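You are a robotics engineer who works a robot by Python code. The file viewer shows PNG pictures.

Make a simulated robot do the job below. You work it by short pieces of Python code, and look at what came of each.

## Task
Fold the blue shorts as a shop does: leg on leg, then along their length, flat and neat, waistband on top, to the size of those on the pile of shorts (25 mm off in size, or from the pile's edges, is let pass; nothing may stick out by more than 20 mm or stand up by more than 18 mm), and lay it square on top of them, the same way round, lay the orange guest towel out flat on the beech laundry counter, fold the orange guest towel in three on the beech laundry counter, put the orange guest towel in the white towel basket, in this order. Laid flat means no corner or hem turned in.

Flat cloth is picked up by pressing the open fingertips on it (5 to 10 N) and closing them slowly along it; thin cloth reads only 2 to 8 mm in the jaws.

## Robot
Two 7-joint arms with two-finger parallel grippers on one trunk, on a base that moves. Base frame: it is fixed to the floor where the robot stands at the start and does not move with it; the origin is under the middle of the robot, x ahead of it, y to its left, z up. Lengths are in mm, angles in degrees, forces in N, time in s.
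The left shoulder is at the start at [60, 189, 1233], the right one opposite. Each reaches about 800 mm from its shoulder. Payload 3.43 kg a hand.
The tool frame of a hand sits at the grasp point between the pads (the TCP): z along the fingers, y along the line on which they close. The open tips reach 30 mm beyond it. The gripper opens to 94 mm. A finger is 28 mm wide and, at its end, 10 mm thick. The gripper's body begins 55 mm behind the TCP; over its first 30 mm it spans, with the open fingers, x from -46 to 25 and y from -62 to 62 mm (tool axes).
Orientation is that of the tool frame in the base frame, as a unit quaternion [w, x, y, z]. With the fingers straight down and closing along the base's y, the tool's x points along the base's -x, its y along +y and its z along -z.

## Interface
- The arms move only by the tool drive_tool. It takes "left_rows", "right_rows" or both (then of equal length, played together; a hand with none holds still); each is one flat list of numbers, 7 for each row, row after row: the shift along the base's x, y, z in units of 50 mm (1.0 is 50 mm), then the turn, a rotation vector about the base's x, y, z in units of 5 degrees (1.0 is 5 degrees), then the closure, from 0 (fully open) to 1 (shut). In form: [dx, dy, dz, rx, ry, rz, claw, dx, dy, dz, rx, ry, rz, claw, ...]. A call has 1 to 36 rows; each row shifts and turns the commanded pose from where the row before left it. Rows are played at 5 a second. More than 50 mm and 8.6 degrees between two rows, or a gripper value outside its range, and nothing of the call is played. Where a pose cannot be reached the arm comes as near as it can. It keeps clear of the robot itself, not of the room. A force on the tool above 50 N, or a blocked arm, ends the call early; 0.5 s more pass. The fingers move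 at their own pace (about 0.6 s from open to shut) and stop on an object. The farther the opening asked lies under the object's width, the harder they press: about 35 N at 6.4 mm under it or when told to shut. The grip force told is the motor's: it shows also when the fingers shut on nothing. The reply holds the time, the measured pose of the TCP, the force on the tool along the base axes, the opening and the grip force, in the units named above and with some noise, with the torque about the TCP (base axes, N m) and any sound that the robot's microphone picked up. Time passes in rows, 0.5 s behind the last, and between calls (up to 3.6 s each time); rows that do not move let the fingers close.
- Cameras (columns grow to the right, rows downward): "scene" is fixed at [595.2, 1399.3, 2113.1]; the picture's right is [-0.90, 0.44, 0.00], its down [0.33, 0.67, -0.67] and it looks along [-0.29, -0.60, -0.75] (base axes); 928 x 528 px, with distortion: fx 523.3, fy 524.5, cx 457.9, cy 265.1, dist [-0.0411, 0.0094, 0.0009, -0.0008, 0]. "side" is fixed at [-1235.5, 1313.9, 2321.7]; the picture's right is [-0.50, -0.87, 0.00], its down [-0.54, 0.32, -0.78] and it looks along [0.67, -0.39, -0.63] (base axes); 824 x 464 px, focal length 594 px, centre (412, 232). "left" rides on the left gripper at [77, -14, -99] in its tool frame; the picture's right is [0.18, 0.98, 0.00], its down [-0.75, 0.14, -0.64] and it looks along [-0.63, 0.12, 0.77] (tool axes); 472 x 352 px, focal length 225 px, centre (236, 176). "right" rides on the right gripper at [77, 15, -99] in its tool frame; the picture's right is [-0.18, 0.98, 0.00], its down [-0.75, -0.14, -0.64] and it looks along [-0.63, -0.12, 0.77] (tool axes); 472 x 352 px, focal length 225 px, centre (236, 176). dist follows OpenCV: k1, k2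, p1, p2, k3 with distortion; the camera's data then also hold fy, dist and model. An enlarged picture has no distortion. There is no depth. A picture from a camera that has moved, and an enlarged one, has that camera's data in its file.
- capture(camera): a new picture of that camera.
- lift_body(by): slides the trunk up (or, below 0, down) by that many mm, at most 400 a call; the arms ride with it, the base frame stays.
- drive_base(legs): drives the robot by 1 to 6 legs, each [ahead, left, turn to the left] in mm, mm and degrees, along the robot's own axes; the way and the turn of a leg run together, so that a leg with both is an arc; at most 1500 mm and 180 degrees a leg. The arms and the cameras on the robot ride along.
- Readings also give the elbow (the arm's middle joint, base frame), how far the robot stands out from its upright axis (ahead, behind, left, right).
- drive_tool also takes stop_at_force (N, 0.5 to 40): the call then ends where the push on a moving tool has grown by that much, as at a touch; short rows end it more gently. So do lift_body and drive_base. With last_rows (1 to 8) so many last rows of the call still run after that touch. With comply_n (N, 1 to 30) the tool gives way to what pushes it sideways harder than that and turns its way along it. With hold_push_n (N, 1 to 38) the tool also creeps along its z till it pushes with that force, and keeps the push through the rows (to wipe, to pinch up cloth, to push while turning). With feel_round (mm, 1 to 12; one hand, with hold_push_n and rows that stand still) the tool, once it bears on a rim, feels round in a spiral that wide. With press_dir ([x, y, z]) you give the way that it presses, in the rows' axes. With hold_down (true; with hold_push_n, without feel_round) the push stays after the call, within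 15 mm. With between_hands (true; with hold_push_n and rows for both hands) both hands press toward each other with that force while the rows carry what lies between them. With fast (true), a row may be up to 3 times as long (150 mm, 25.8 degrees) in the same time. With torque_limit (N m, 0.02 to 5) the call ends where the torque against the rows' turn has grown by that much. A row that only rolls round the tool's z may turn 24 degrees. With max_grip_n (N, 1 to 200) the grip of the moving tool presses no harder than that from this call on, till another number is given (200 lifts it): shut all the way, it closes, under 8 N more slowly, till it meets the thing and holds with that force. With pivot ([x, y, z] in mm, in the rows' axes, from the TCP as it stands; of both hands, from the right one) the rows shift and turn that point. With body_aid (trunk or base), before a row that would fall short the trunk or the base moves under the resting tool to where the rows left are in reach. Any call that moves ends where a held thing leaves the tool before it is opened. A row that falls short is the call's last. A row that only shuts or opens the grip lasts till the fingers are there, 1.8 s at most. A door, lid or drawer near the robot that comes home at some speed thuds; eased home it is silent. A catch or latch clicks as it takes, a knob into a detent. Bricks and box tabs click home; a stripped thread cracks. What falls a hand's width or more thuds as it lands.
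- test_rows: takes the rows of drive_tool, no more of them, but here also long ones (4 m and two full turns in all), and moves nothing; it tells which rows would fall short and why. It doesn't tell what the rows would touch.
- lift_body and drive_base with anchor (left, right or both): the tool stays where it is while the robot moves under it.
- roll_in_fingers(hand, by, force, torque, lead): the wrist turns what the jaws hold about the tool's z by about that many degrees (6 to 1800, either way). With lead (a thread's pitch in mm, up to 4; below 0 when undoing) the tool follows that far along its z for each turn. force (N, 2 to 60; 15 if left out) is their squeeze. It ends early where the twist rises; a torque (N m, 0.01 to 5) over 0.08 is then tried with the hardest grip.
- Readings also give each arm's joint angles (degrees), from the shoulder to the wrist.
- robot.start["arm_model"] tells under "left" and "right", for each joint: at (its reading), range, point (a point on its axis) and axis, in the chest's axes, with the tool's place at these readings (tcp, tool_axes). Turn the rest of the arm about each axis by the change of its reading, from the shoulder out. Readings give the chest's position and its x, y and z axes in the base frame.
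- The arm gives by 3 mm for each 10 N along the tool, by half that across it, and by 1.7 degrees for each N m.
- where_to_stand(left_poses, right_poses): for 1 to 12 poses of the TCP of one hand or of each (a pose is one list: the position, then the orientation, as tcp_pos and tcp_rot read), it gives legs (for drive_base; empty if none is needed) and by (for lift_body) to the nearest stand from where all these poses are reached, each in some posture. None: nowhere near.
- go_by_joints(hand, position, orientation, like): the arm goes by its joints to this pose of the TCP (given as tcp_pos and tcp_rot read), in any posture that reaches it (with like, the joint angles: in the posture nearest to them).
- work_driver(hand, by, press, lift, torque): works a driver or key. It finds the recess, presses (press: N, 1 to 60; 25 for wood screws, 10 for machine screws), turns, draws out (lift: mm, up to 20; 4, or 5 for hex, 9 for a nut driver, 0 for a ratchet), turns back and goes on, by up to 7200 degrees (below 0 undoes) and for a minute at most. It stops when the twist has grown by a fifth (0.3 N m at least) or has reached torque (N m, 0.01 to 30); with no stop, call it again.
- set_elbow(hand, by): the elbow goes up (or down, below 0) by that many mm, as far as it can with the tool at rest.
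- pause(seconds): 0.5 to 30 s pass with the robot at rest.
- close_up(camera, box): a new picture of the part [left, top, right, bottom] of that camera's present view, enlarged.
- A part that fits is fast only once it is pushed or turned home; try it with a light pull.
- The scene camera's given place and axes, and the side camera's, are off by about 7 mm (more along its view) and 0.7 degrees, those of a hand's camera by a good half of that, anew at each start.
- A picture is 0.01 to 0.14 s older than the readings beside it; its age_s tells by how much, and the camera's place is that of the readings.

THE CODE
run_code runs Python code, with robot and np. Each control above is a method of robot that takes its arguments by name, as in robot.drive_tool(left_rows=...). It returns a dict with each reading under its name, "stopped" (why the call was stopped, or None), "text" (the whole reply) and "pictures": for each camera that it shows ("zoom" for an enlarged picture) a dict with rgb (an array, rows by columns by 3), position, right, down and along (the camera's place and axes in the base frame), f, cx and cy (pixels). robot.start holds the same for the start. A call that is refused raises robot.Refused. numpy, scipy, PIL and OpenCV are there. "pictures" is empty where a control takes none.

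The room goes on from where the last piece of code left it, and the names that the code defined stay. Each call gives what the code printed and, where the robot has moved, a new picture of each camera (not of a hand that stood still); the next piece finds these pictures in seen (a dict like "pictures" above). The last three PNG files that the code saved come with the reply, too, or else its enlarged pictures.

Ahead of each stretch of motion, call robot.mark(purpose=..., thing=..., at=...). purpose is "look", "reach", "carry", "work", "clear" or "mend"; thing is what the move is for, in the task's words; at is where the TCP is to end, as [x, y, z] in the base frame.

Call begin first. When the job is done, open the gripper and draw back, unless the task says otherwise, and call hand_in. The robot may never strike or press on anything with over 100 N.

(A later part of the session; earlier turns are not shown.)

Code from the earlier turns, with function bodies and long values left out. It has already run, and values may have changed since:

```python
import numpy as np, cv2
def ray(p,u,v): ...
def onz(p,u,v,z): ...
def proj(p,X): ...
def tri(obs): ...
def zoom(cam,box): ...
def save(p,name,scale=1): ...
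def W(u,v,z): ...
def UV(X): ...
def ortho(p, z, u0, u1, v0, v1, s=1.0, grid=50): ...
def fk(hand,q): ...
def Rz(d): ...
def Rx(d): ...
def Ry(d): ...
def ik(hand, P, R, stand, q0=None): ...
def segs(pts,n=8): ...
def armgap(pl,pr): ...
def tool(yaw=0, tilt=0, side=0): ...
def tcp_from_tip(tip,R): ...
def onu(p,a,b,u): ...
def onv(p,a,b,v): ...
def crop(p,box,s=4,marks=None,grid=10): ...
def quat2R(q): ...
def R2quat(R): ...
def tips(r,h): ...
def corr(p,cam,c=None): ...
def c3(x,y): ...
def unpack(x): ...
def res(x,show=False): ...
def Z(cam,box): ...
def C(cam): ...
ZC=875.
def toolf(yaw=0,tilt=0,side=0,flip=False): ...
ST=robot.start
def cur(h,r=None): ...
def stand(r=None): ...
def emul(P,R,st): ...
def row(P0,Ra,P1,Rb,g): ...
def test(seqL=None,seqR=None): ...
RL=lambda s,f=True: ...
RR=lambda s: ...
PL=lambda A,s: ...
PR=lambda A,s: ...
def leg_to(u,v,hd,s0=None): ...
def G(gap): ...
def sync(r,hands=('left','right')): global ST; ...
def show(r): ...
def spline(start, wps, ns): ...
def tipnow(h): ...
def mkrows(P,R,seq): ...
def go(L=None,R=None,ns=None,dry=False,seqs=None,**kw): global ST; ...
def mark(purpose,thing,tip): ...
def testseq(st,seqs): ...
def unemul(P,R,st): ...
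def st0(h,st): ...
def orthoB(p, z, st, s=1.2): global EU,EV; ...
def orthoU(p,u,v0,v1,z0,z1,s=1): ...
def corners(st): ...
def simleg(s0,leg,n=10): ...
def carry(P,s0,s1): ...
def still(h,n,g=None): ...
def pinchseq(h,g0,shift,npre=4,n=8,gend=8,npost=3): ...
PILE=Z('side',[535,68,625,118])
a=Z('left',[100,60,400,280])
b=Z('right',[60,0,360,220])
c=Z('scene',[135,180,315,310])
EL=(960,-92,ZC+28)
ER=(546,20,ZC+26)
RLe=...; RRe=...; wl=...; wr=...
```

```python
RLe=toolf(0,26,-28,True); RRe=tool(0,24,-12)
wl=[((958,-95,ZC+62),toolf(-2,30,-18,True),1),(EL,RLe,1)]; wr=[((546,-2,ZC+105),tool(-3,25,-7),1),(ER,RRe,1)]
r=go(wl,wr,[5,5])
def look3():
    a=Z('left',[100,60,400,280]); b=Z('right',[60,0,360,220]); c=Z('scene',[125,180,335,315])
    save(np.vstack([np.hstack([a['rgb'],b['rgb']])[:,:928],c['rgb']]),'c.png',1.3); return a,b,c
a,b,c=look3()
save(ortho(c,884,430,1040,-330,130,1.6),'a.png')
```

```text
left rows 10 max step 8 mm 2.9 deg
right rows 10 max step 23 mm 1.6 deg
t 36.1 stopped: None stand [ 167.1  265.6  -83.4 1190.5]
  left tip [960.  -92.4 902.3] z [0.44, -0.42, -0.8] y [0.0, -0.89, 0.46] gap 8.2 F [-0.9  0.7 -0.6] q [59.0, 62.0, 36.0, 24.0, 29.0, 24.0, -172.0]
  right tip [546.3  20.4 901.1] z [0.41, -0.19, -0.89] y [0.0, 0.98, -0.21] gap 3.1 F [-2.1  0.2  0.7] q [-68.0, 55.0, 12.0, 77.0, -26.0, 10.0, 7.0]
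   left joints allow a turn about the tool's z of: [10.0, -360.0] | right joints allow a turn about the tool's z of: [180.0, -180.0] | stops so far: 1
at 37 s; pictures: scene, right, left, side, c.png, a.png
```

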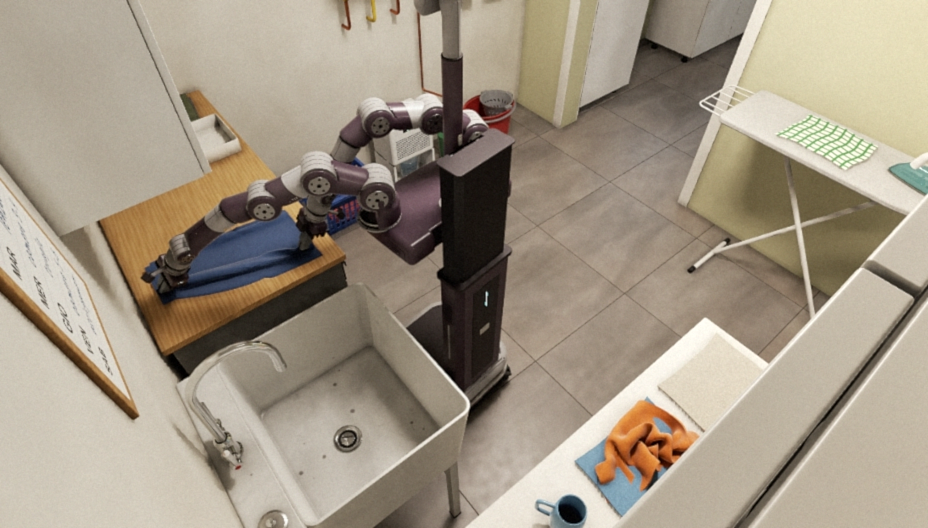

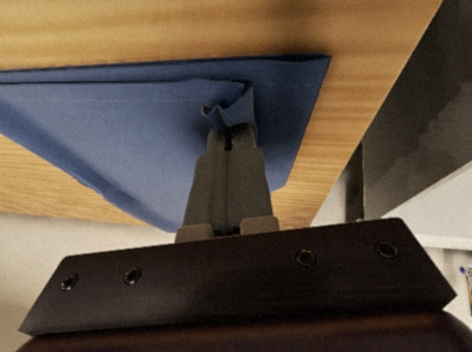

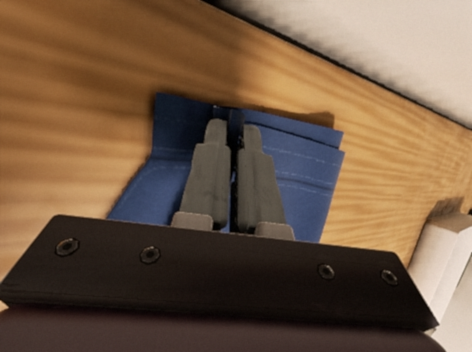

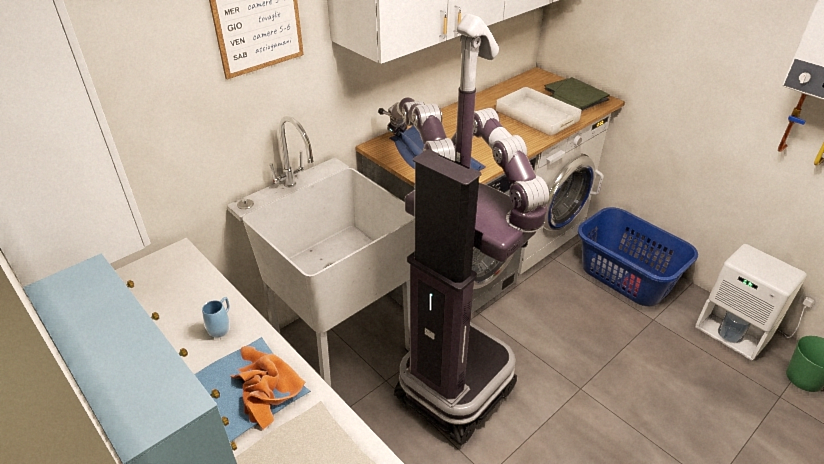

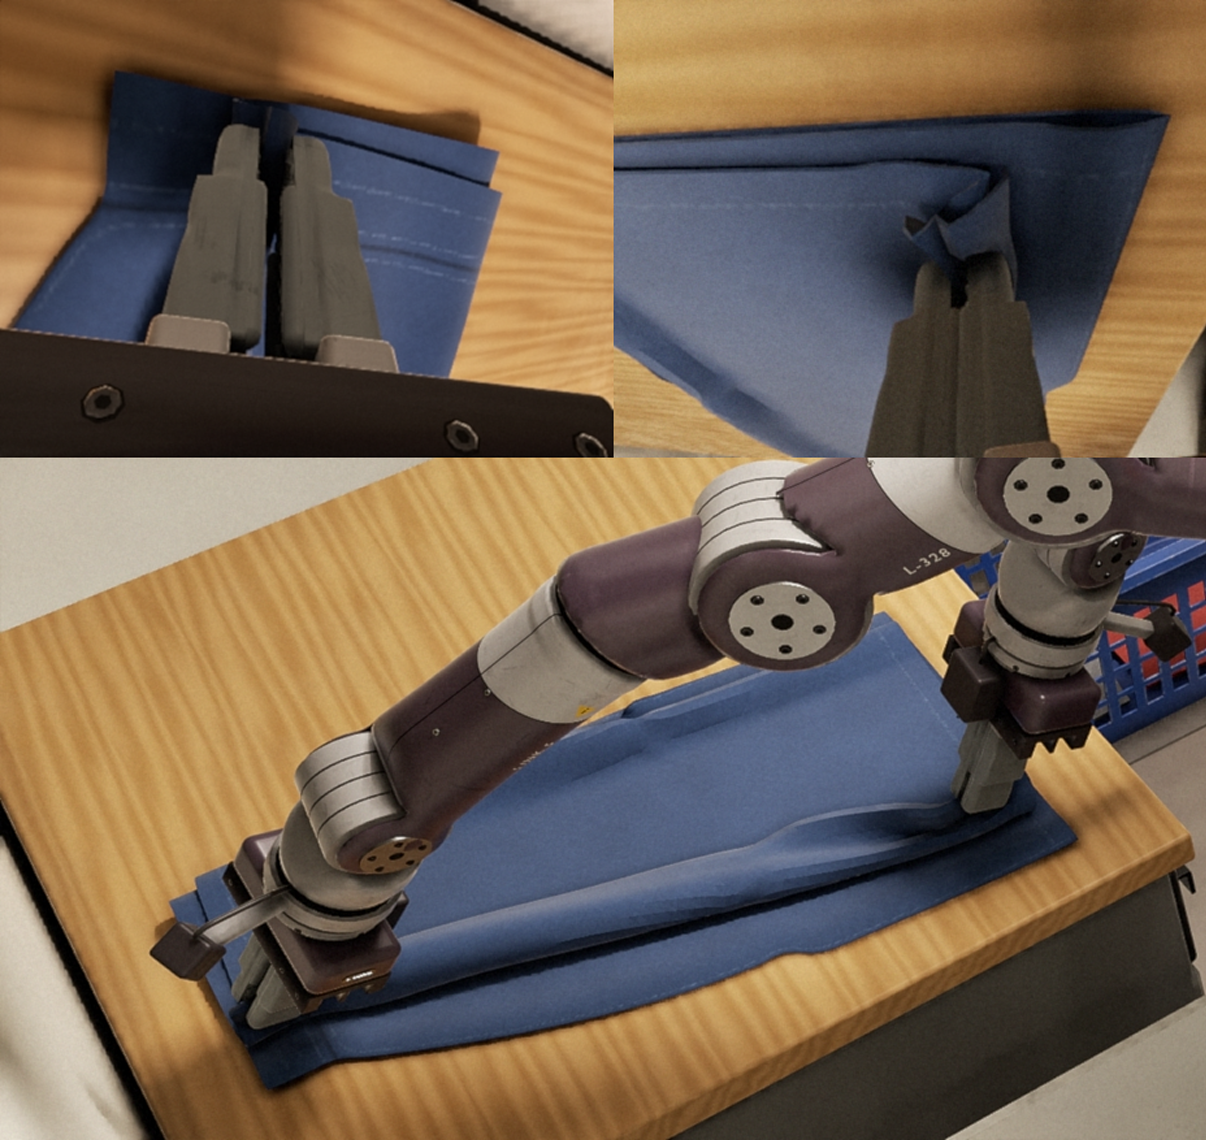

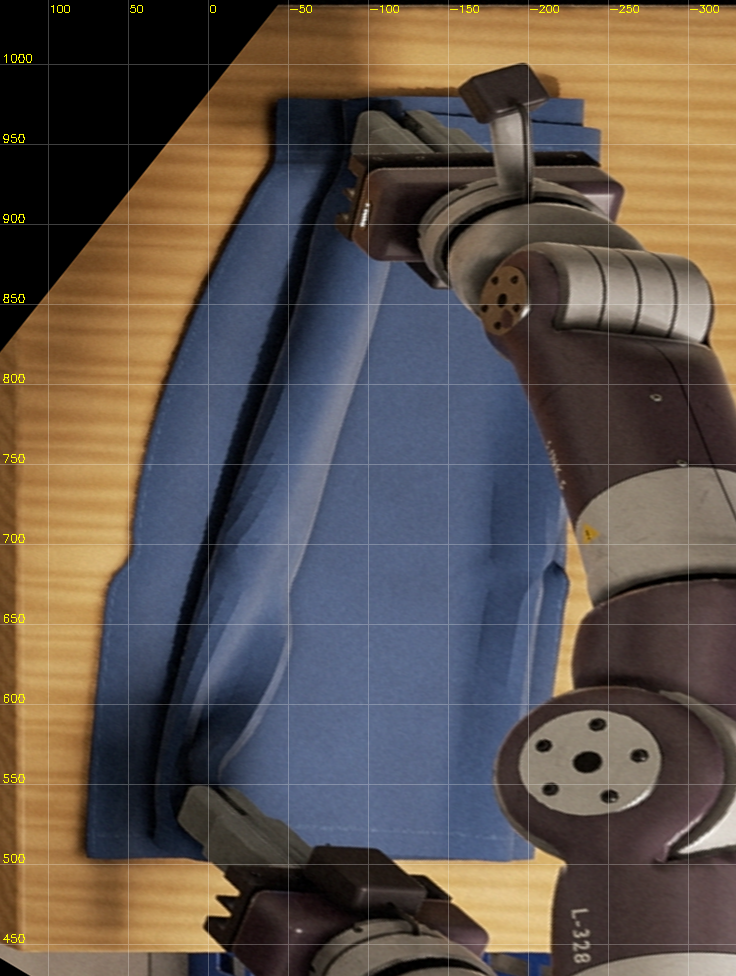

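```python
mark('clear','blue shorts',(950,-10,ZC+80))
wl=[((960,-74,ZC+30),toolf(0,27,-20,True),G(45)),((958,-28,ZC+36),toolf(0,28,-8,True),G(55)),((945,-10,ZC+85),toolf(0,28,-2,True),G(60))]
wr=[((546,38,ZC+27),tool(0,24,-5),G(45)),((546,82,ZC+32),tool(0,24,8),G(55)),((535,85,ZC+70),tool(0,24,12),G(60))]
for (A,RA,_),(B,RB,_) in zip(wl,wr):
    e1,q1,p1=ik('left',tcp_from_tip(A,RA),RA,stand(),[59,62,30,24,10,24,-160]); e2,q2,p2=ik('right',tcp_from_tip(B,RB),RB,stand(),ST['right_joint angles'])
    print('err %.0f %.0f gap %.0f'%(e1,e2,armgap(p1,p2)),q1.round(),q2.round())
go(wl,wr,[4,4,3],dry=True)
```

```text
err 0 0 gap 27 [  58.   67.   14.   47.   14.   20. -162.] [-68.  51.  21.  69.   8.  14. -24.]
err 0 0 gap 31 [  58.   63.   15.   51.  -13.   23. -142.] [-67.  51.  21.  69.  39.  22. -48.]
err 0 0 gap 41 [  57.   54.   17.   56.  -22.   28. -136.] [-66.  45.  22.  72.  42.  27. -51.]
left rows 11 max step 23 mm 3.0 deg
right rows 11 max step 18 mm 3.2 deg
every row is in reach
at 37 s; pictures: scene, side
```

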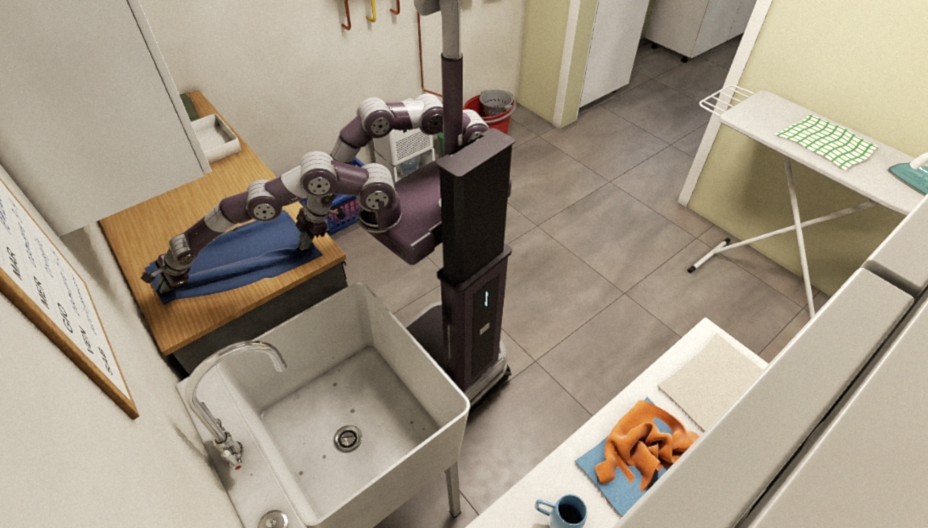

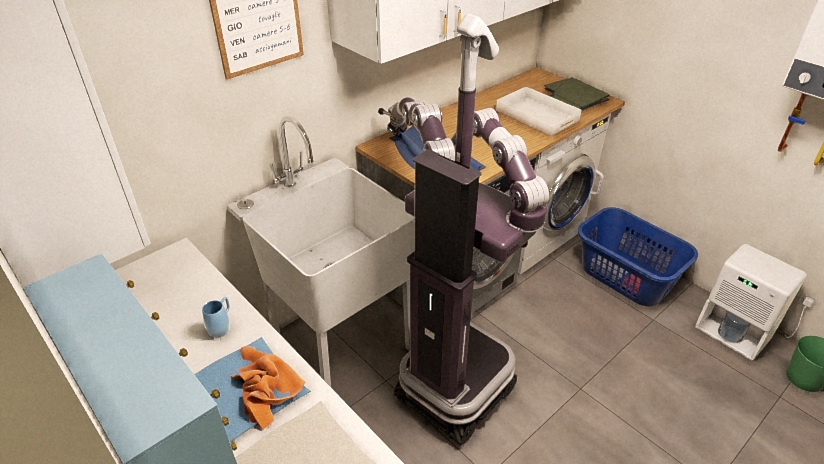

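```python
r=go([((960,-91,ZC+30),toolf(0,26,-27,True),G(24)),((960,-74,ZC+35),toolf(0,27,-18,True),G(48))],[((546,21,ZC+27),tool(0,24,-11),G(22)),((546,39,ZC+28),tool(0,24,-4),G(48))],[2,3])
a,b,c=look3()
```

```text
left rows 5 max step 7 mm 3.0 deg
right rows 5 max step 8 mm 2.3 deg
t 38.1 stopped: None stand [ 167.1  265.6  -83.4 1190.3]
  left tip [959.5 -74.5 910.3] z [0.46, -0.28, -0.84] y [-0.0, -0.95, 0.32] gap 48.4 F [ 0.   0.6 -0.6] q [57.0, 60.0, 32.0, 32.0, 7.0, 24.0, -155.0]
  right tip [545.4  38.3 902.7] z [0.41, -0.06, -0.91] y [-0.0, 1.0, -0.07] gap 48.0 F [-2.2  0.4  0.9] q [-67.0, 56.0, 8.0, 80.0, 16.0, 12.0, -33.0]
   left joints allow a turn about the tool's z of: [10.0, -330.0] | right joints allow a turn about the tool's z of: [200.0, -140.0] | stops so far: 1
at 38 s; pictures: scene, right, left, side, c.png
```

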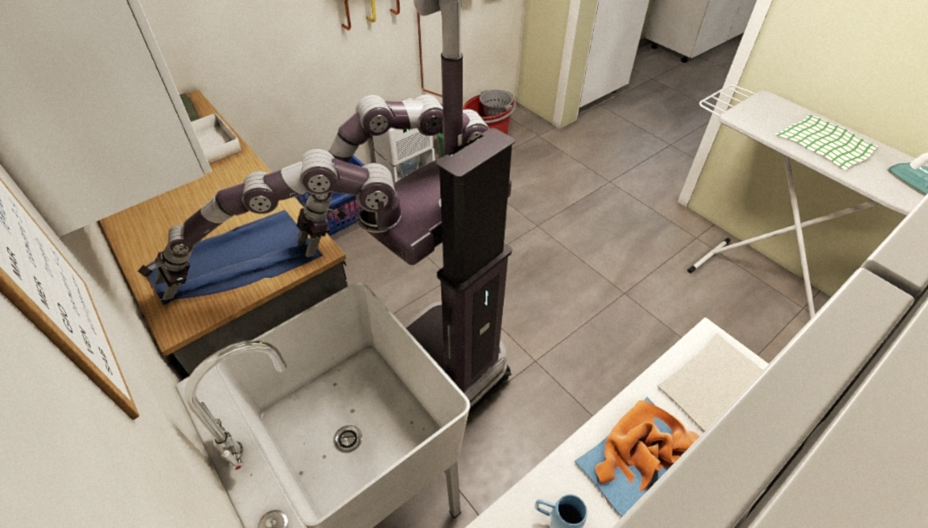

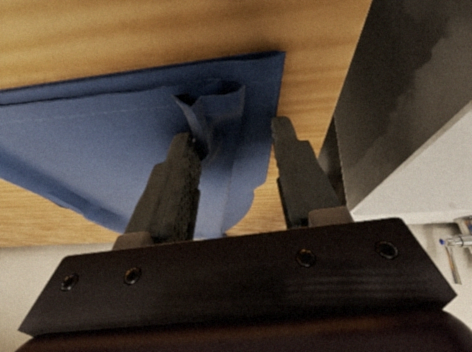

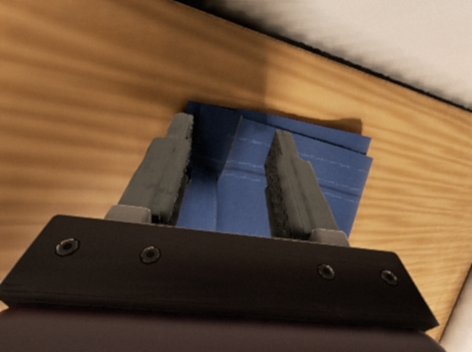

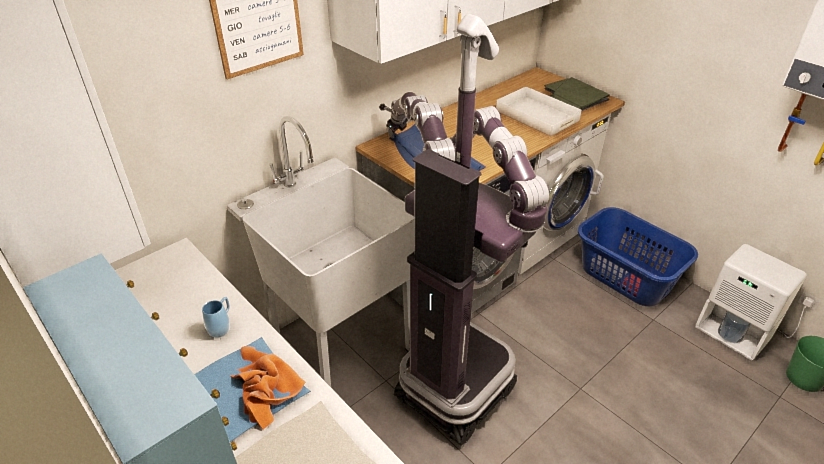

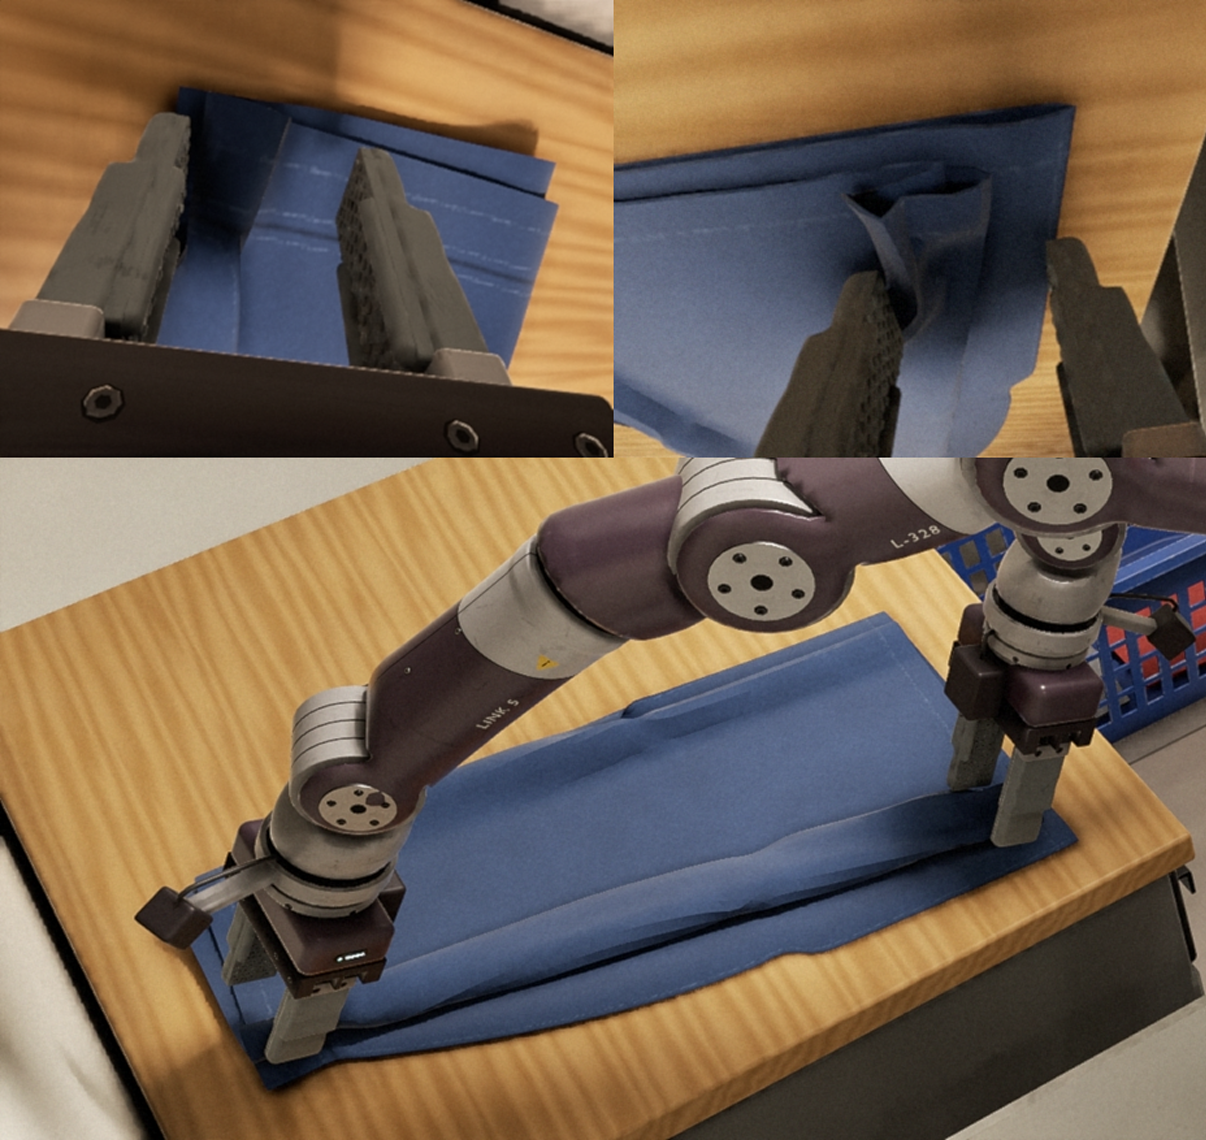

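```python
mark('work','blue shorts',(958,-10,ZC+50))
wl=[((958,-62,ZC+25),toolf(0,27,-6,True),G(48)),((957,-8,ZC+25),toolf(0,27,0,True),G(48)),((950,5,ZC+70),toolf(0,27,0,True),G(48))]
wr=[((544,48,ZC+21),tool(0,24,2),G(48)),((544,104,ZC+21),tool(0,24,14),G(48)),((540,112,ZC+55),tool(0,24,18),G(48))]
r=go(wl,wr,[3,5,3])
a,b,c=look3()
```

```text
left rows 11 max step 21 mm 4.2 deg
right rows 11 max step 16 mm 2.4 deg
t 40.8 stopped: None stand [ 167.1  265.6  -83.4 1190.3]
  left tip [949.9   6.1 944.4] z [0.45, 0.0, -0.89] y [0.0, -1.0, -0.0] gap 48.4 F [ 0.1  0.5 -0.1] q [58.0, 49.0, 34.0, 40.0, -21.0, 33.0, -139.0]
  right tip [540.3 111.7 930.3] z [0.41, 0.28, -0.87] y [0.0, 0.95, 0.31] gap 48.0 F [-1.1  0.2  1.9] q [-66.0, 50.0, 16.0, 76.0, 53.0, 29.0, -59.0]
   left joints allow a turn about the tool's z of: [30.0, -310.0] | right joints allow a turn about the tool's z of: [10.0, -120.0] | stops so far: 1
at 41 s; pictures: scene, right, left, side, c.png
```

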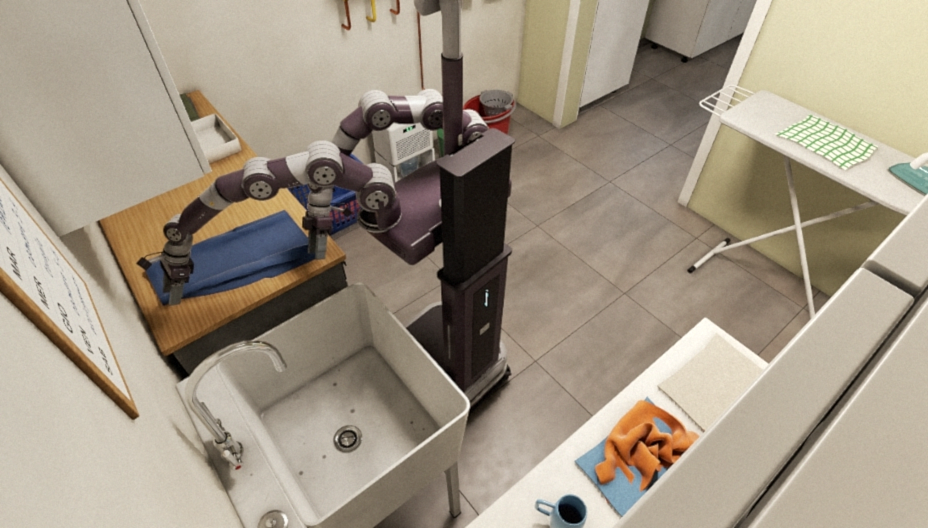

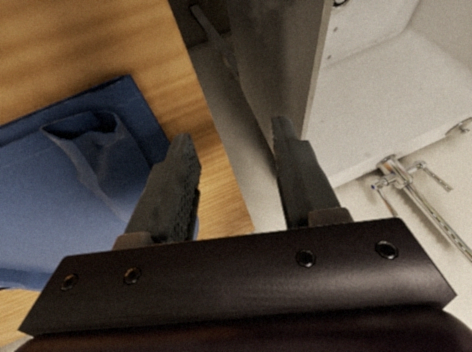

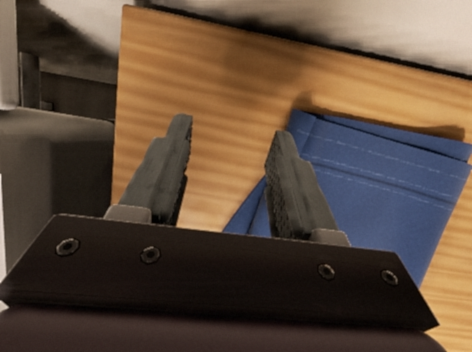

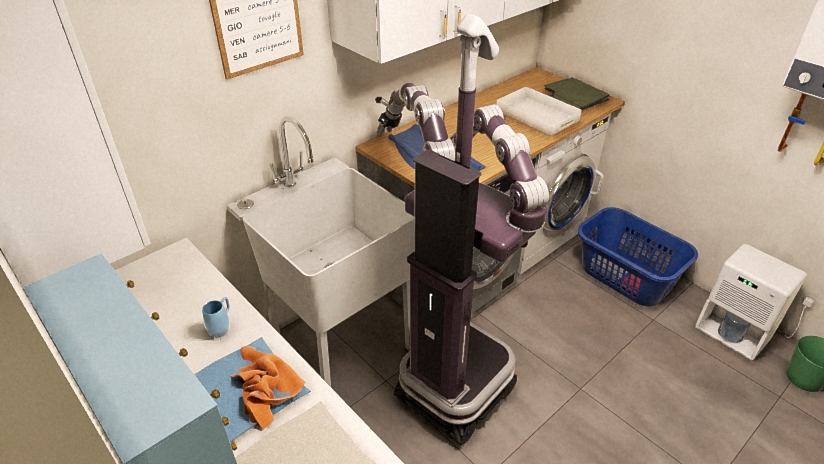

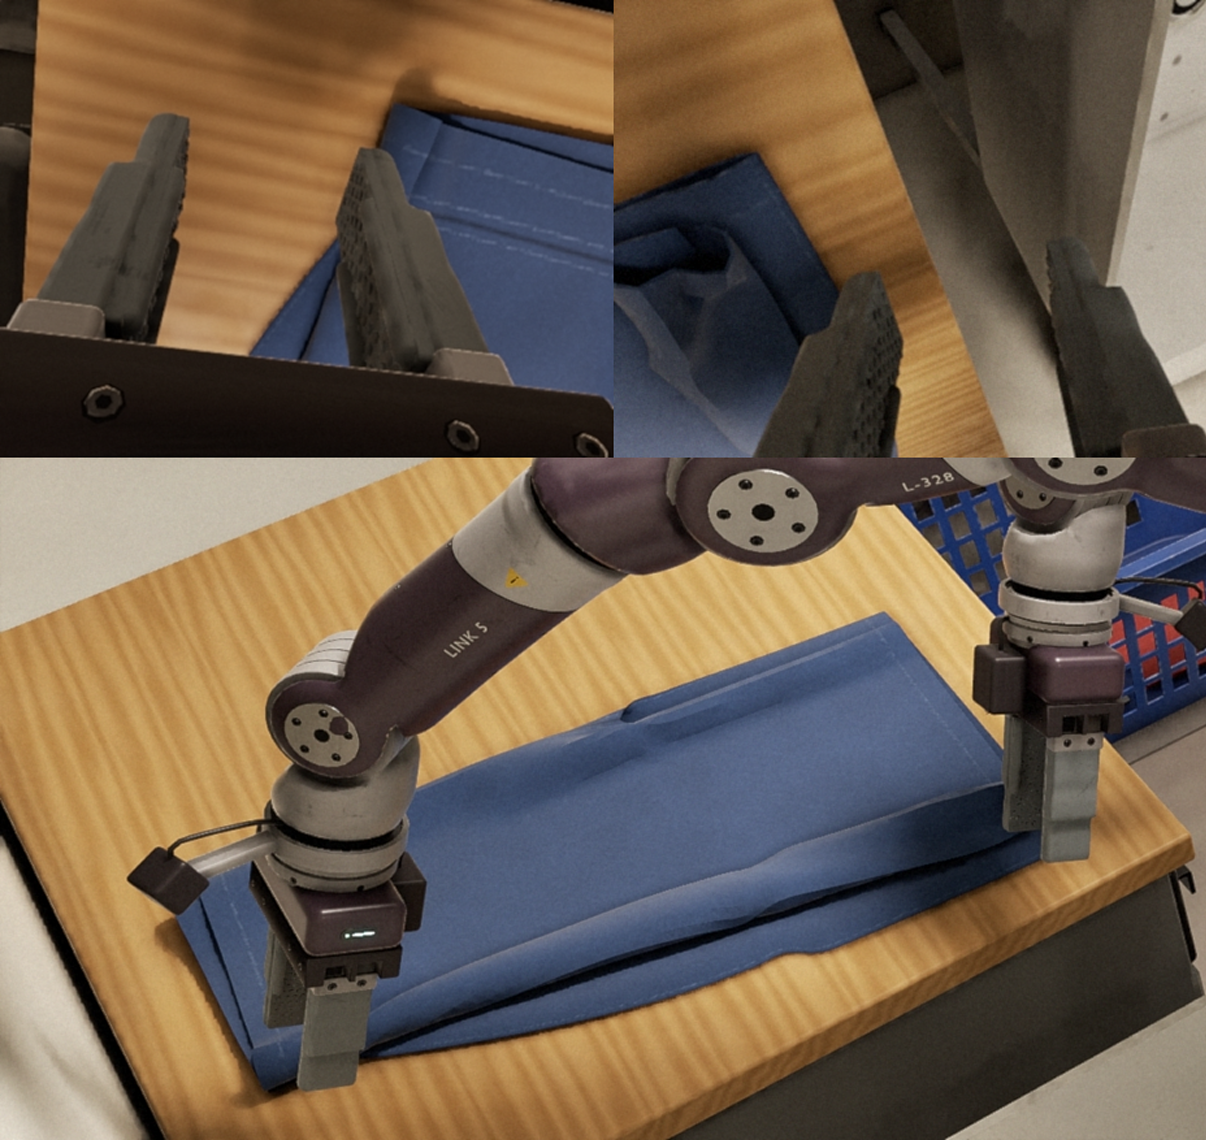

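```python
a=Z('right',[0,60,200,210]); save(a,'a.png',2)
c=Z('scene',[190,220,330,300]); save(c,'b.png',1.4); sc1=c
c2=Z('scene',[125,180,335,315]); save(ortho(c2,890,470,1010,-260,110,2,grid=20),'c.png')
```

```text
at 41 s; pictures: a.png, b.png, c.png
```

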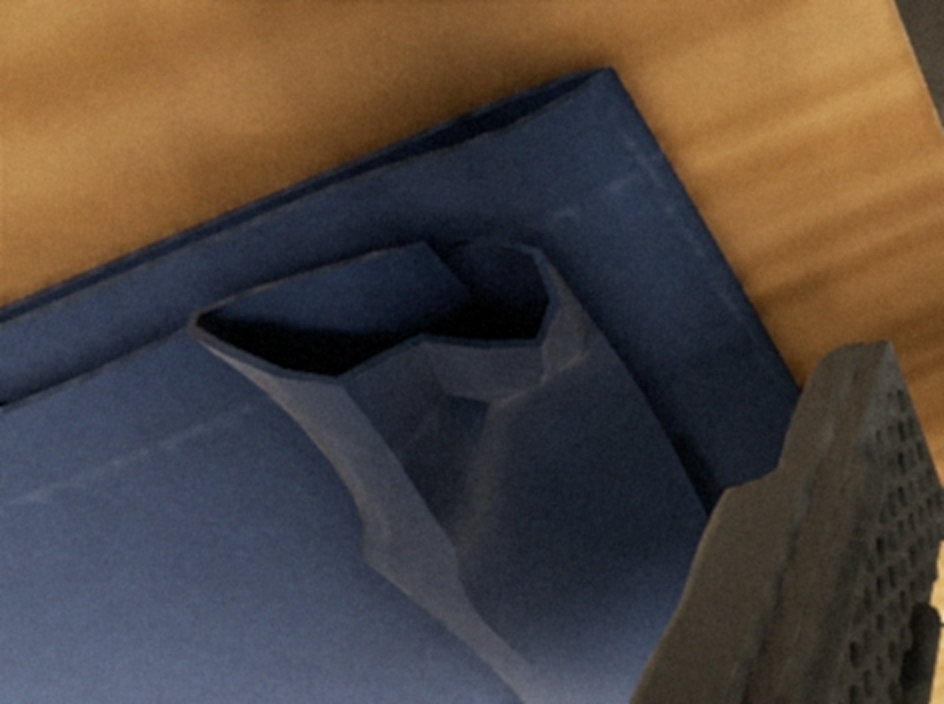

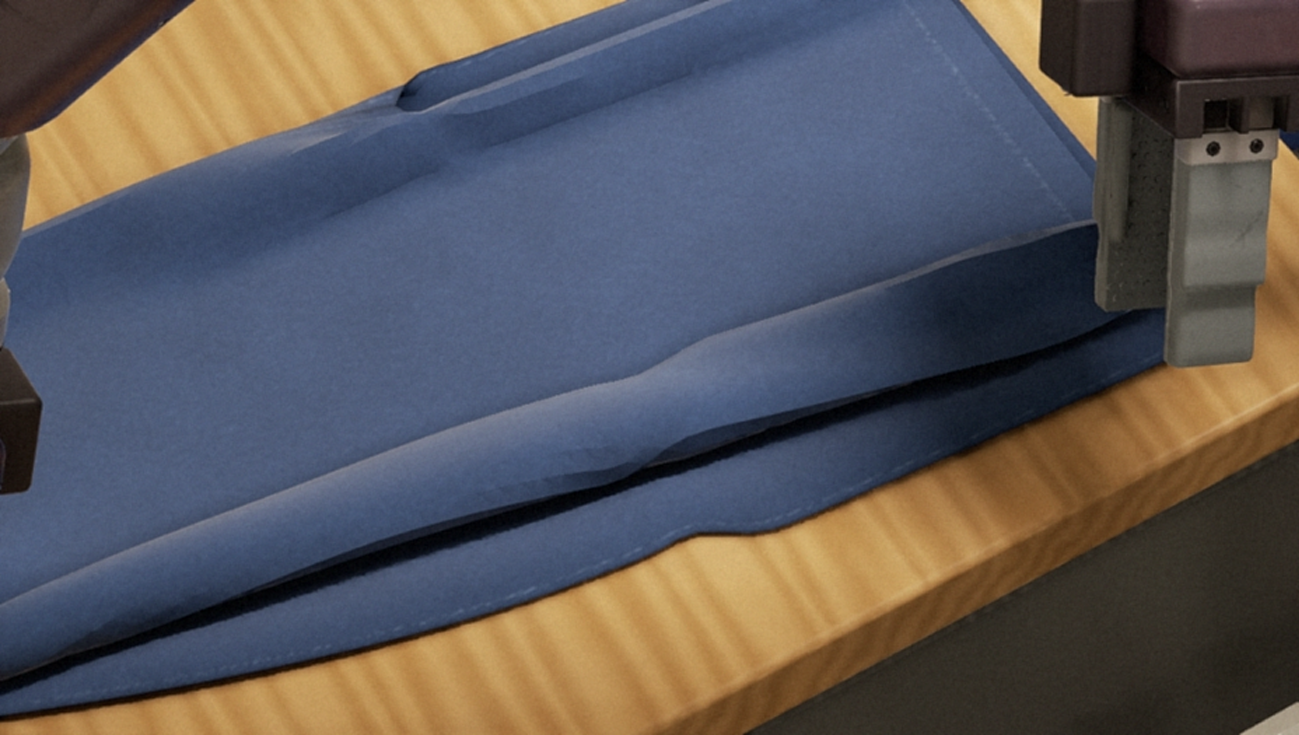

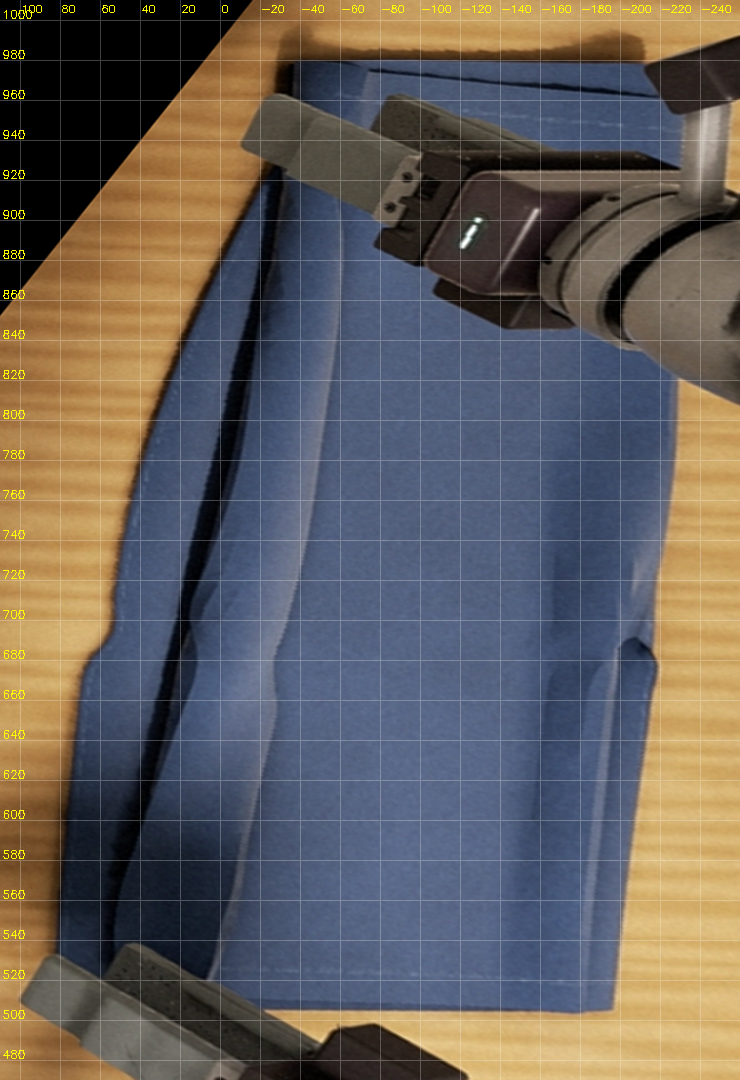

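```python
RLs=tool(-90,0,0); RRs=tool(0,22,8)
wl=[((800,-50,ZC+65),toolf(60,8,0,True),G(80)),((735,-66,ZC+25),RLs,0),((735,-62,ZC+9.5),RLs,0),((735,20,ZC+9.5),RLs,0),((735,72,ZC+12),RLs,0),((735,95,ZC+55),RLs,0)]
wr=[((570,0,ZC+55),tool(0,22,12),G(15)),((590,-32,ZC+28),RRs,1),((590,-28,ZC+15),RRs,1),((590,48,ZC+15),tool(0,22,14),1),((590,98,ZC+18),tool(0,22,20),1),((580,112,ZC+55),tool(0,22,22),1)]
for (A,RA,_),(B,RB,_) in zip(wl,wr):
    e1,q1,p1=ik('left',tcp_from_tip(A,RA),RA,stand(),[55,40,30,60,0,40,-60]); e2,q2,p2=ik('right',tcp_from_tip(B,RB),RB,stand(),ST['right_joint angles'])
    print('err %.0f %.0f gap %.0f'%(e1,e2,armgap(p1,p2)),q1.round(),q2.round())
go(wl,wr,[8,5,2,7,4,3],dry=True)
```

```text
err 0 0 gap 71 [ 47.  53.  14.  60. -10.  53. -78.] [-58.  62.  14.  48.  29.  44. -42.]
err 0 0 gap 69 [ 45.  47.  22.  72.  -0.  39. -52.] [-58.  75.  10.  32.  22.  48. -37.]
err 0 0 gap 69 [ 45.  49.  22.  72.  -0.  37. -52.] [-58.  77.  10.  32.  22.  47. -37.]
err 0 0 gap 55 [ 54.  42.  25.  84.  -0.  29. -61.] [-63.  69.  13.  44.  31.  41. -39.]
err 0 0 gap 41 [ 61.  38.  27.  89.  -0.  26. -67.] [-66.  67.  14.  48.  39.  41. -41.]
err 0 0 gap 40 [ 64.  30.  28.  93.  -0.  30. -70.] [-66.  59.  16.  55.  42.  42. -43.]
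left rows 29 max step 23 mm 7.8 deg
right rows 29 max step 18 mm 1.5 deg
every row is in reach
at 41 s; pictures: scene, side
```

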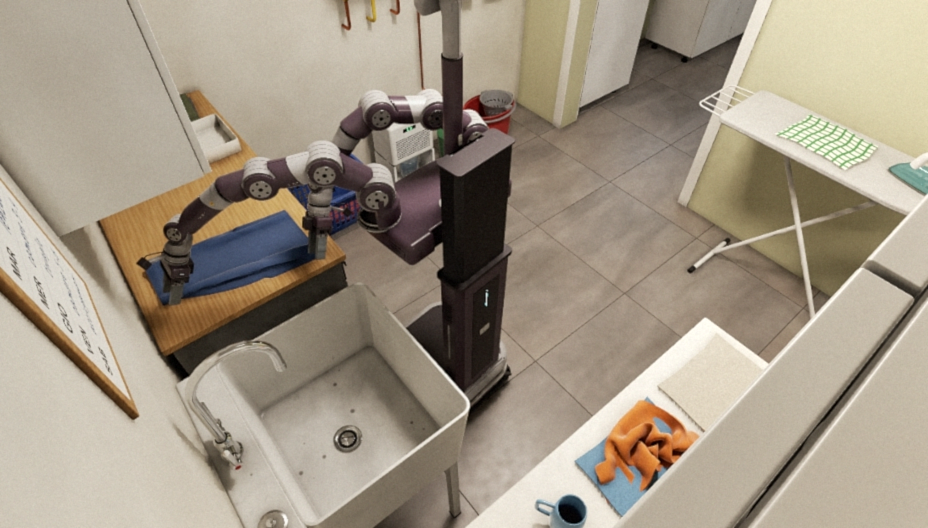

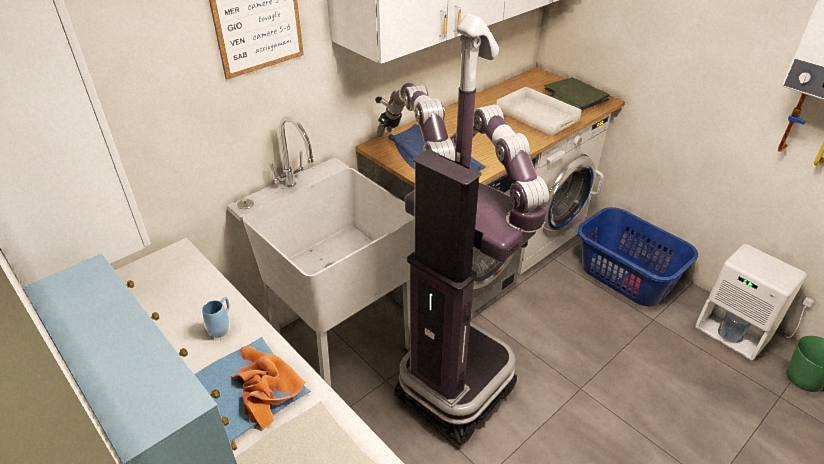

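```python
mark('mend','blue shorts',(735,72,ZC+42))
r=go(wl[:3],wr[:3],[8,5,2])
a,b,c=look3()
```

```text
left rows 15 max step 23 mm 7.8 deg
right rows 15 max step 18 mm 0.8 deg
t 44.3 stopped: None stand [ 167.1  265.6  -83.4 1190.4]
  left tip [735.1 -62.8 885.1] z [0.0, 0.0, -1.0] y [1.0, 0.0, 0.0] gap 91.3 F [ 0.3 -0.2  0.2] q [45.0, 41.0, 39.0, 59.0, -0.0, 41.0, -51.0]
  right tip [590.7 -27.5 889.5] z [0.37, 0.13, -0.92] y [-0.01, 0.99, 0.14] gap 0.0 F [-1.4  0.1  1.3] q [-58.0, 79.0, -0.0, 43.0, 24.0, 44.0, -40.0]
   left joints allow a turn about the tool's z of: [120.0, -220.0] | right joints allow a turn about the tool's z of: [210.0, -130.0] | stops so far: 1
at 44 s; pictures: scene, right, left, side, c.png
```

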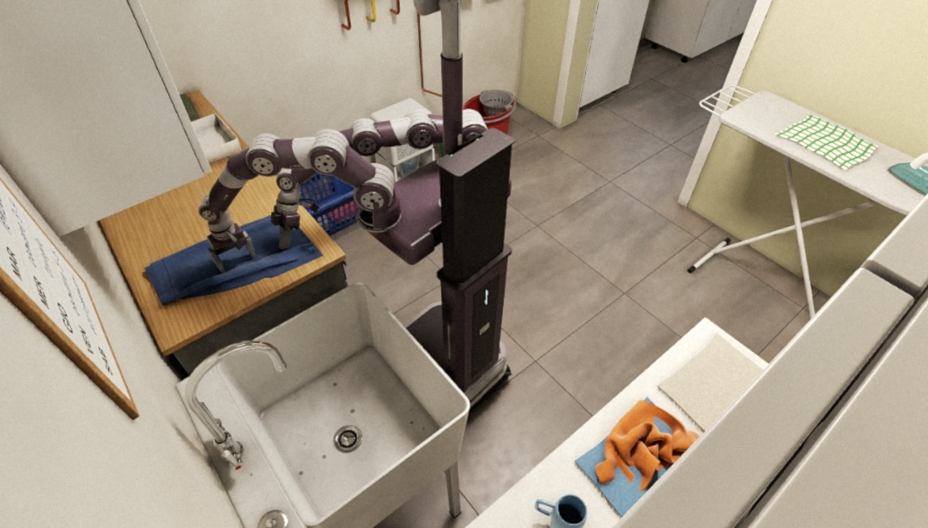

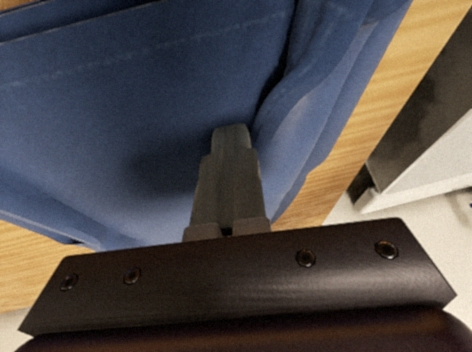

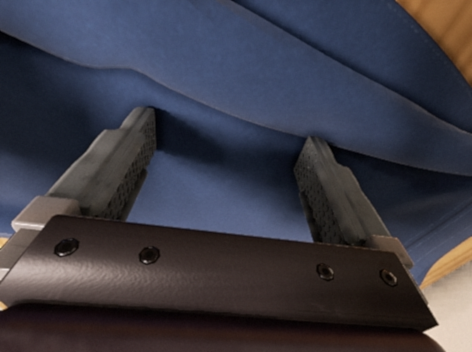

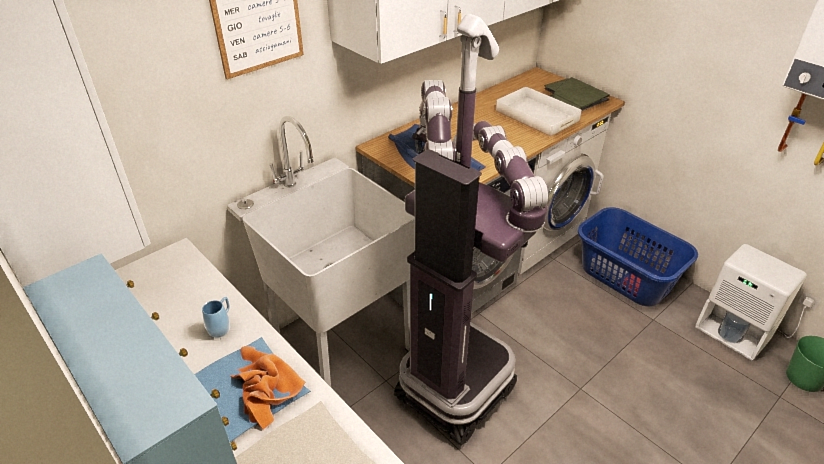

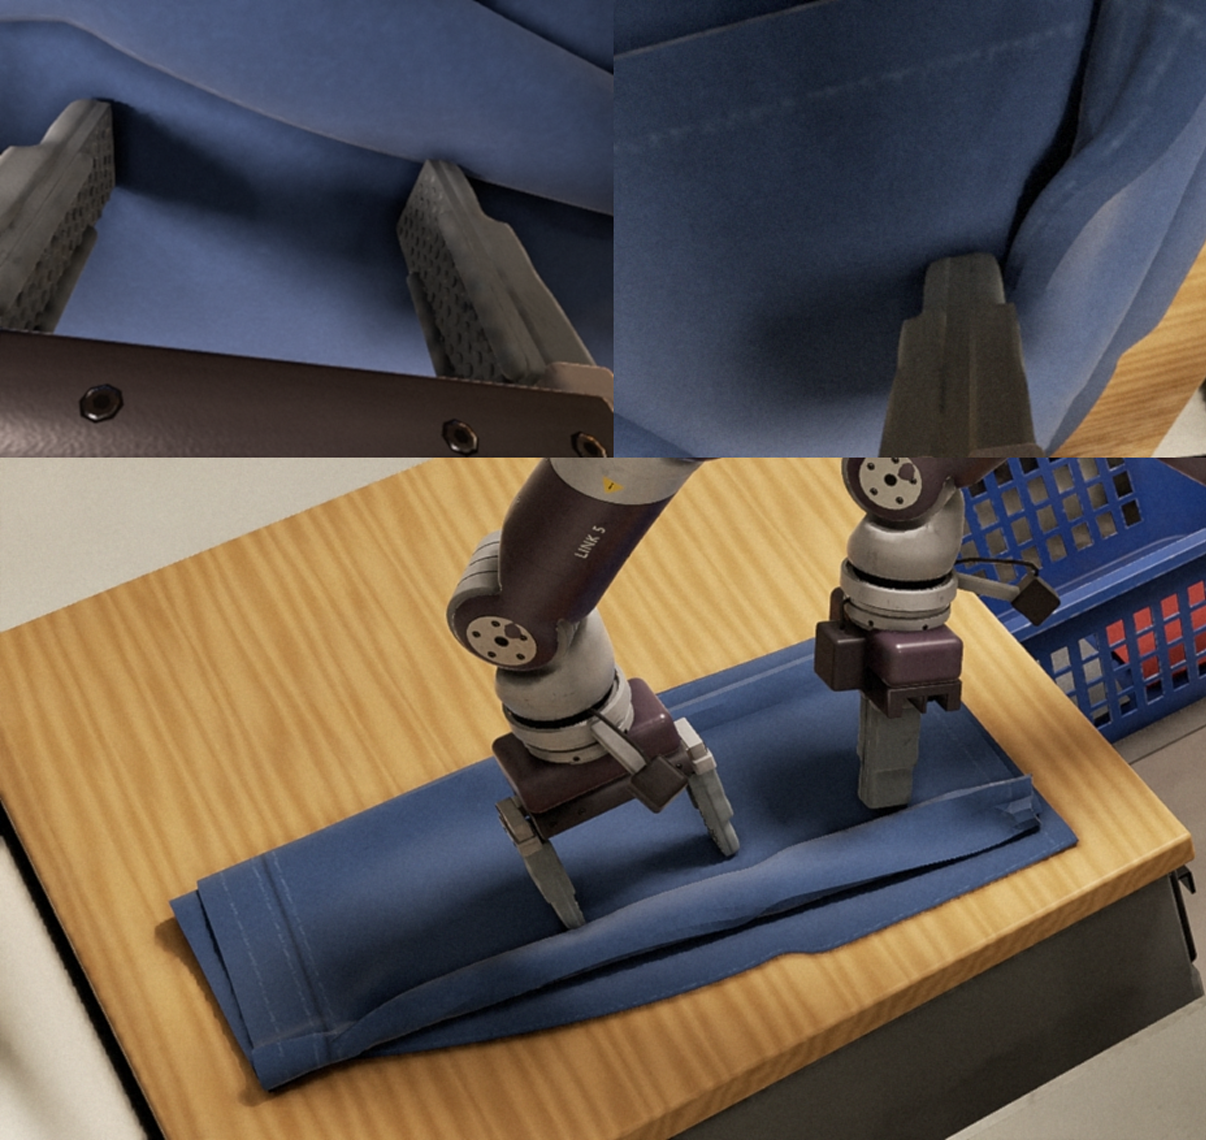

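```python
r=go(wl[3:5],wr[3:5],[7,4])
a,b,c=look3()
```

```text
left rows 11 max step 13 mm 0.0 deg
right rows 11 max step 12 mm 1.5 deg
t 47.7 stopped: None stand [ 167.1  265.6  -83.4 1190.3]
  left tip [735.9  71.5 886.6] z [0.0, 0.0, -1.0] y [1.0, 0.0, 0.0] gap 91.3 F [ 0.2 -0.2  0.1] q [60.0, 27.0, 48.0, 74.0, -0.0, 30.0, -66.0]
  right tip [589.1  98.2 893.4] z [0.38, 0.31, -0.87] y [0.0, 0.94, 0.34] gap 0.0 F [-1.2  0.2  1.9] q [-66.0, 68.0, 8.0, 56.0, 41.0, 39.0, -44.0]
   left joints allow a turn about the tool's z of: [100.0, -230.0] | right joints allow a turn about the tool's z of: [210.0, -130.0] | stops so far: 1
at 48 s; pictures: scene, right, left, side, c.png
```

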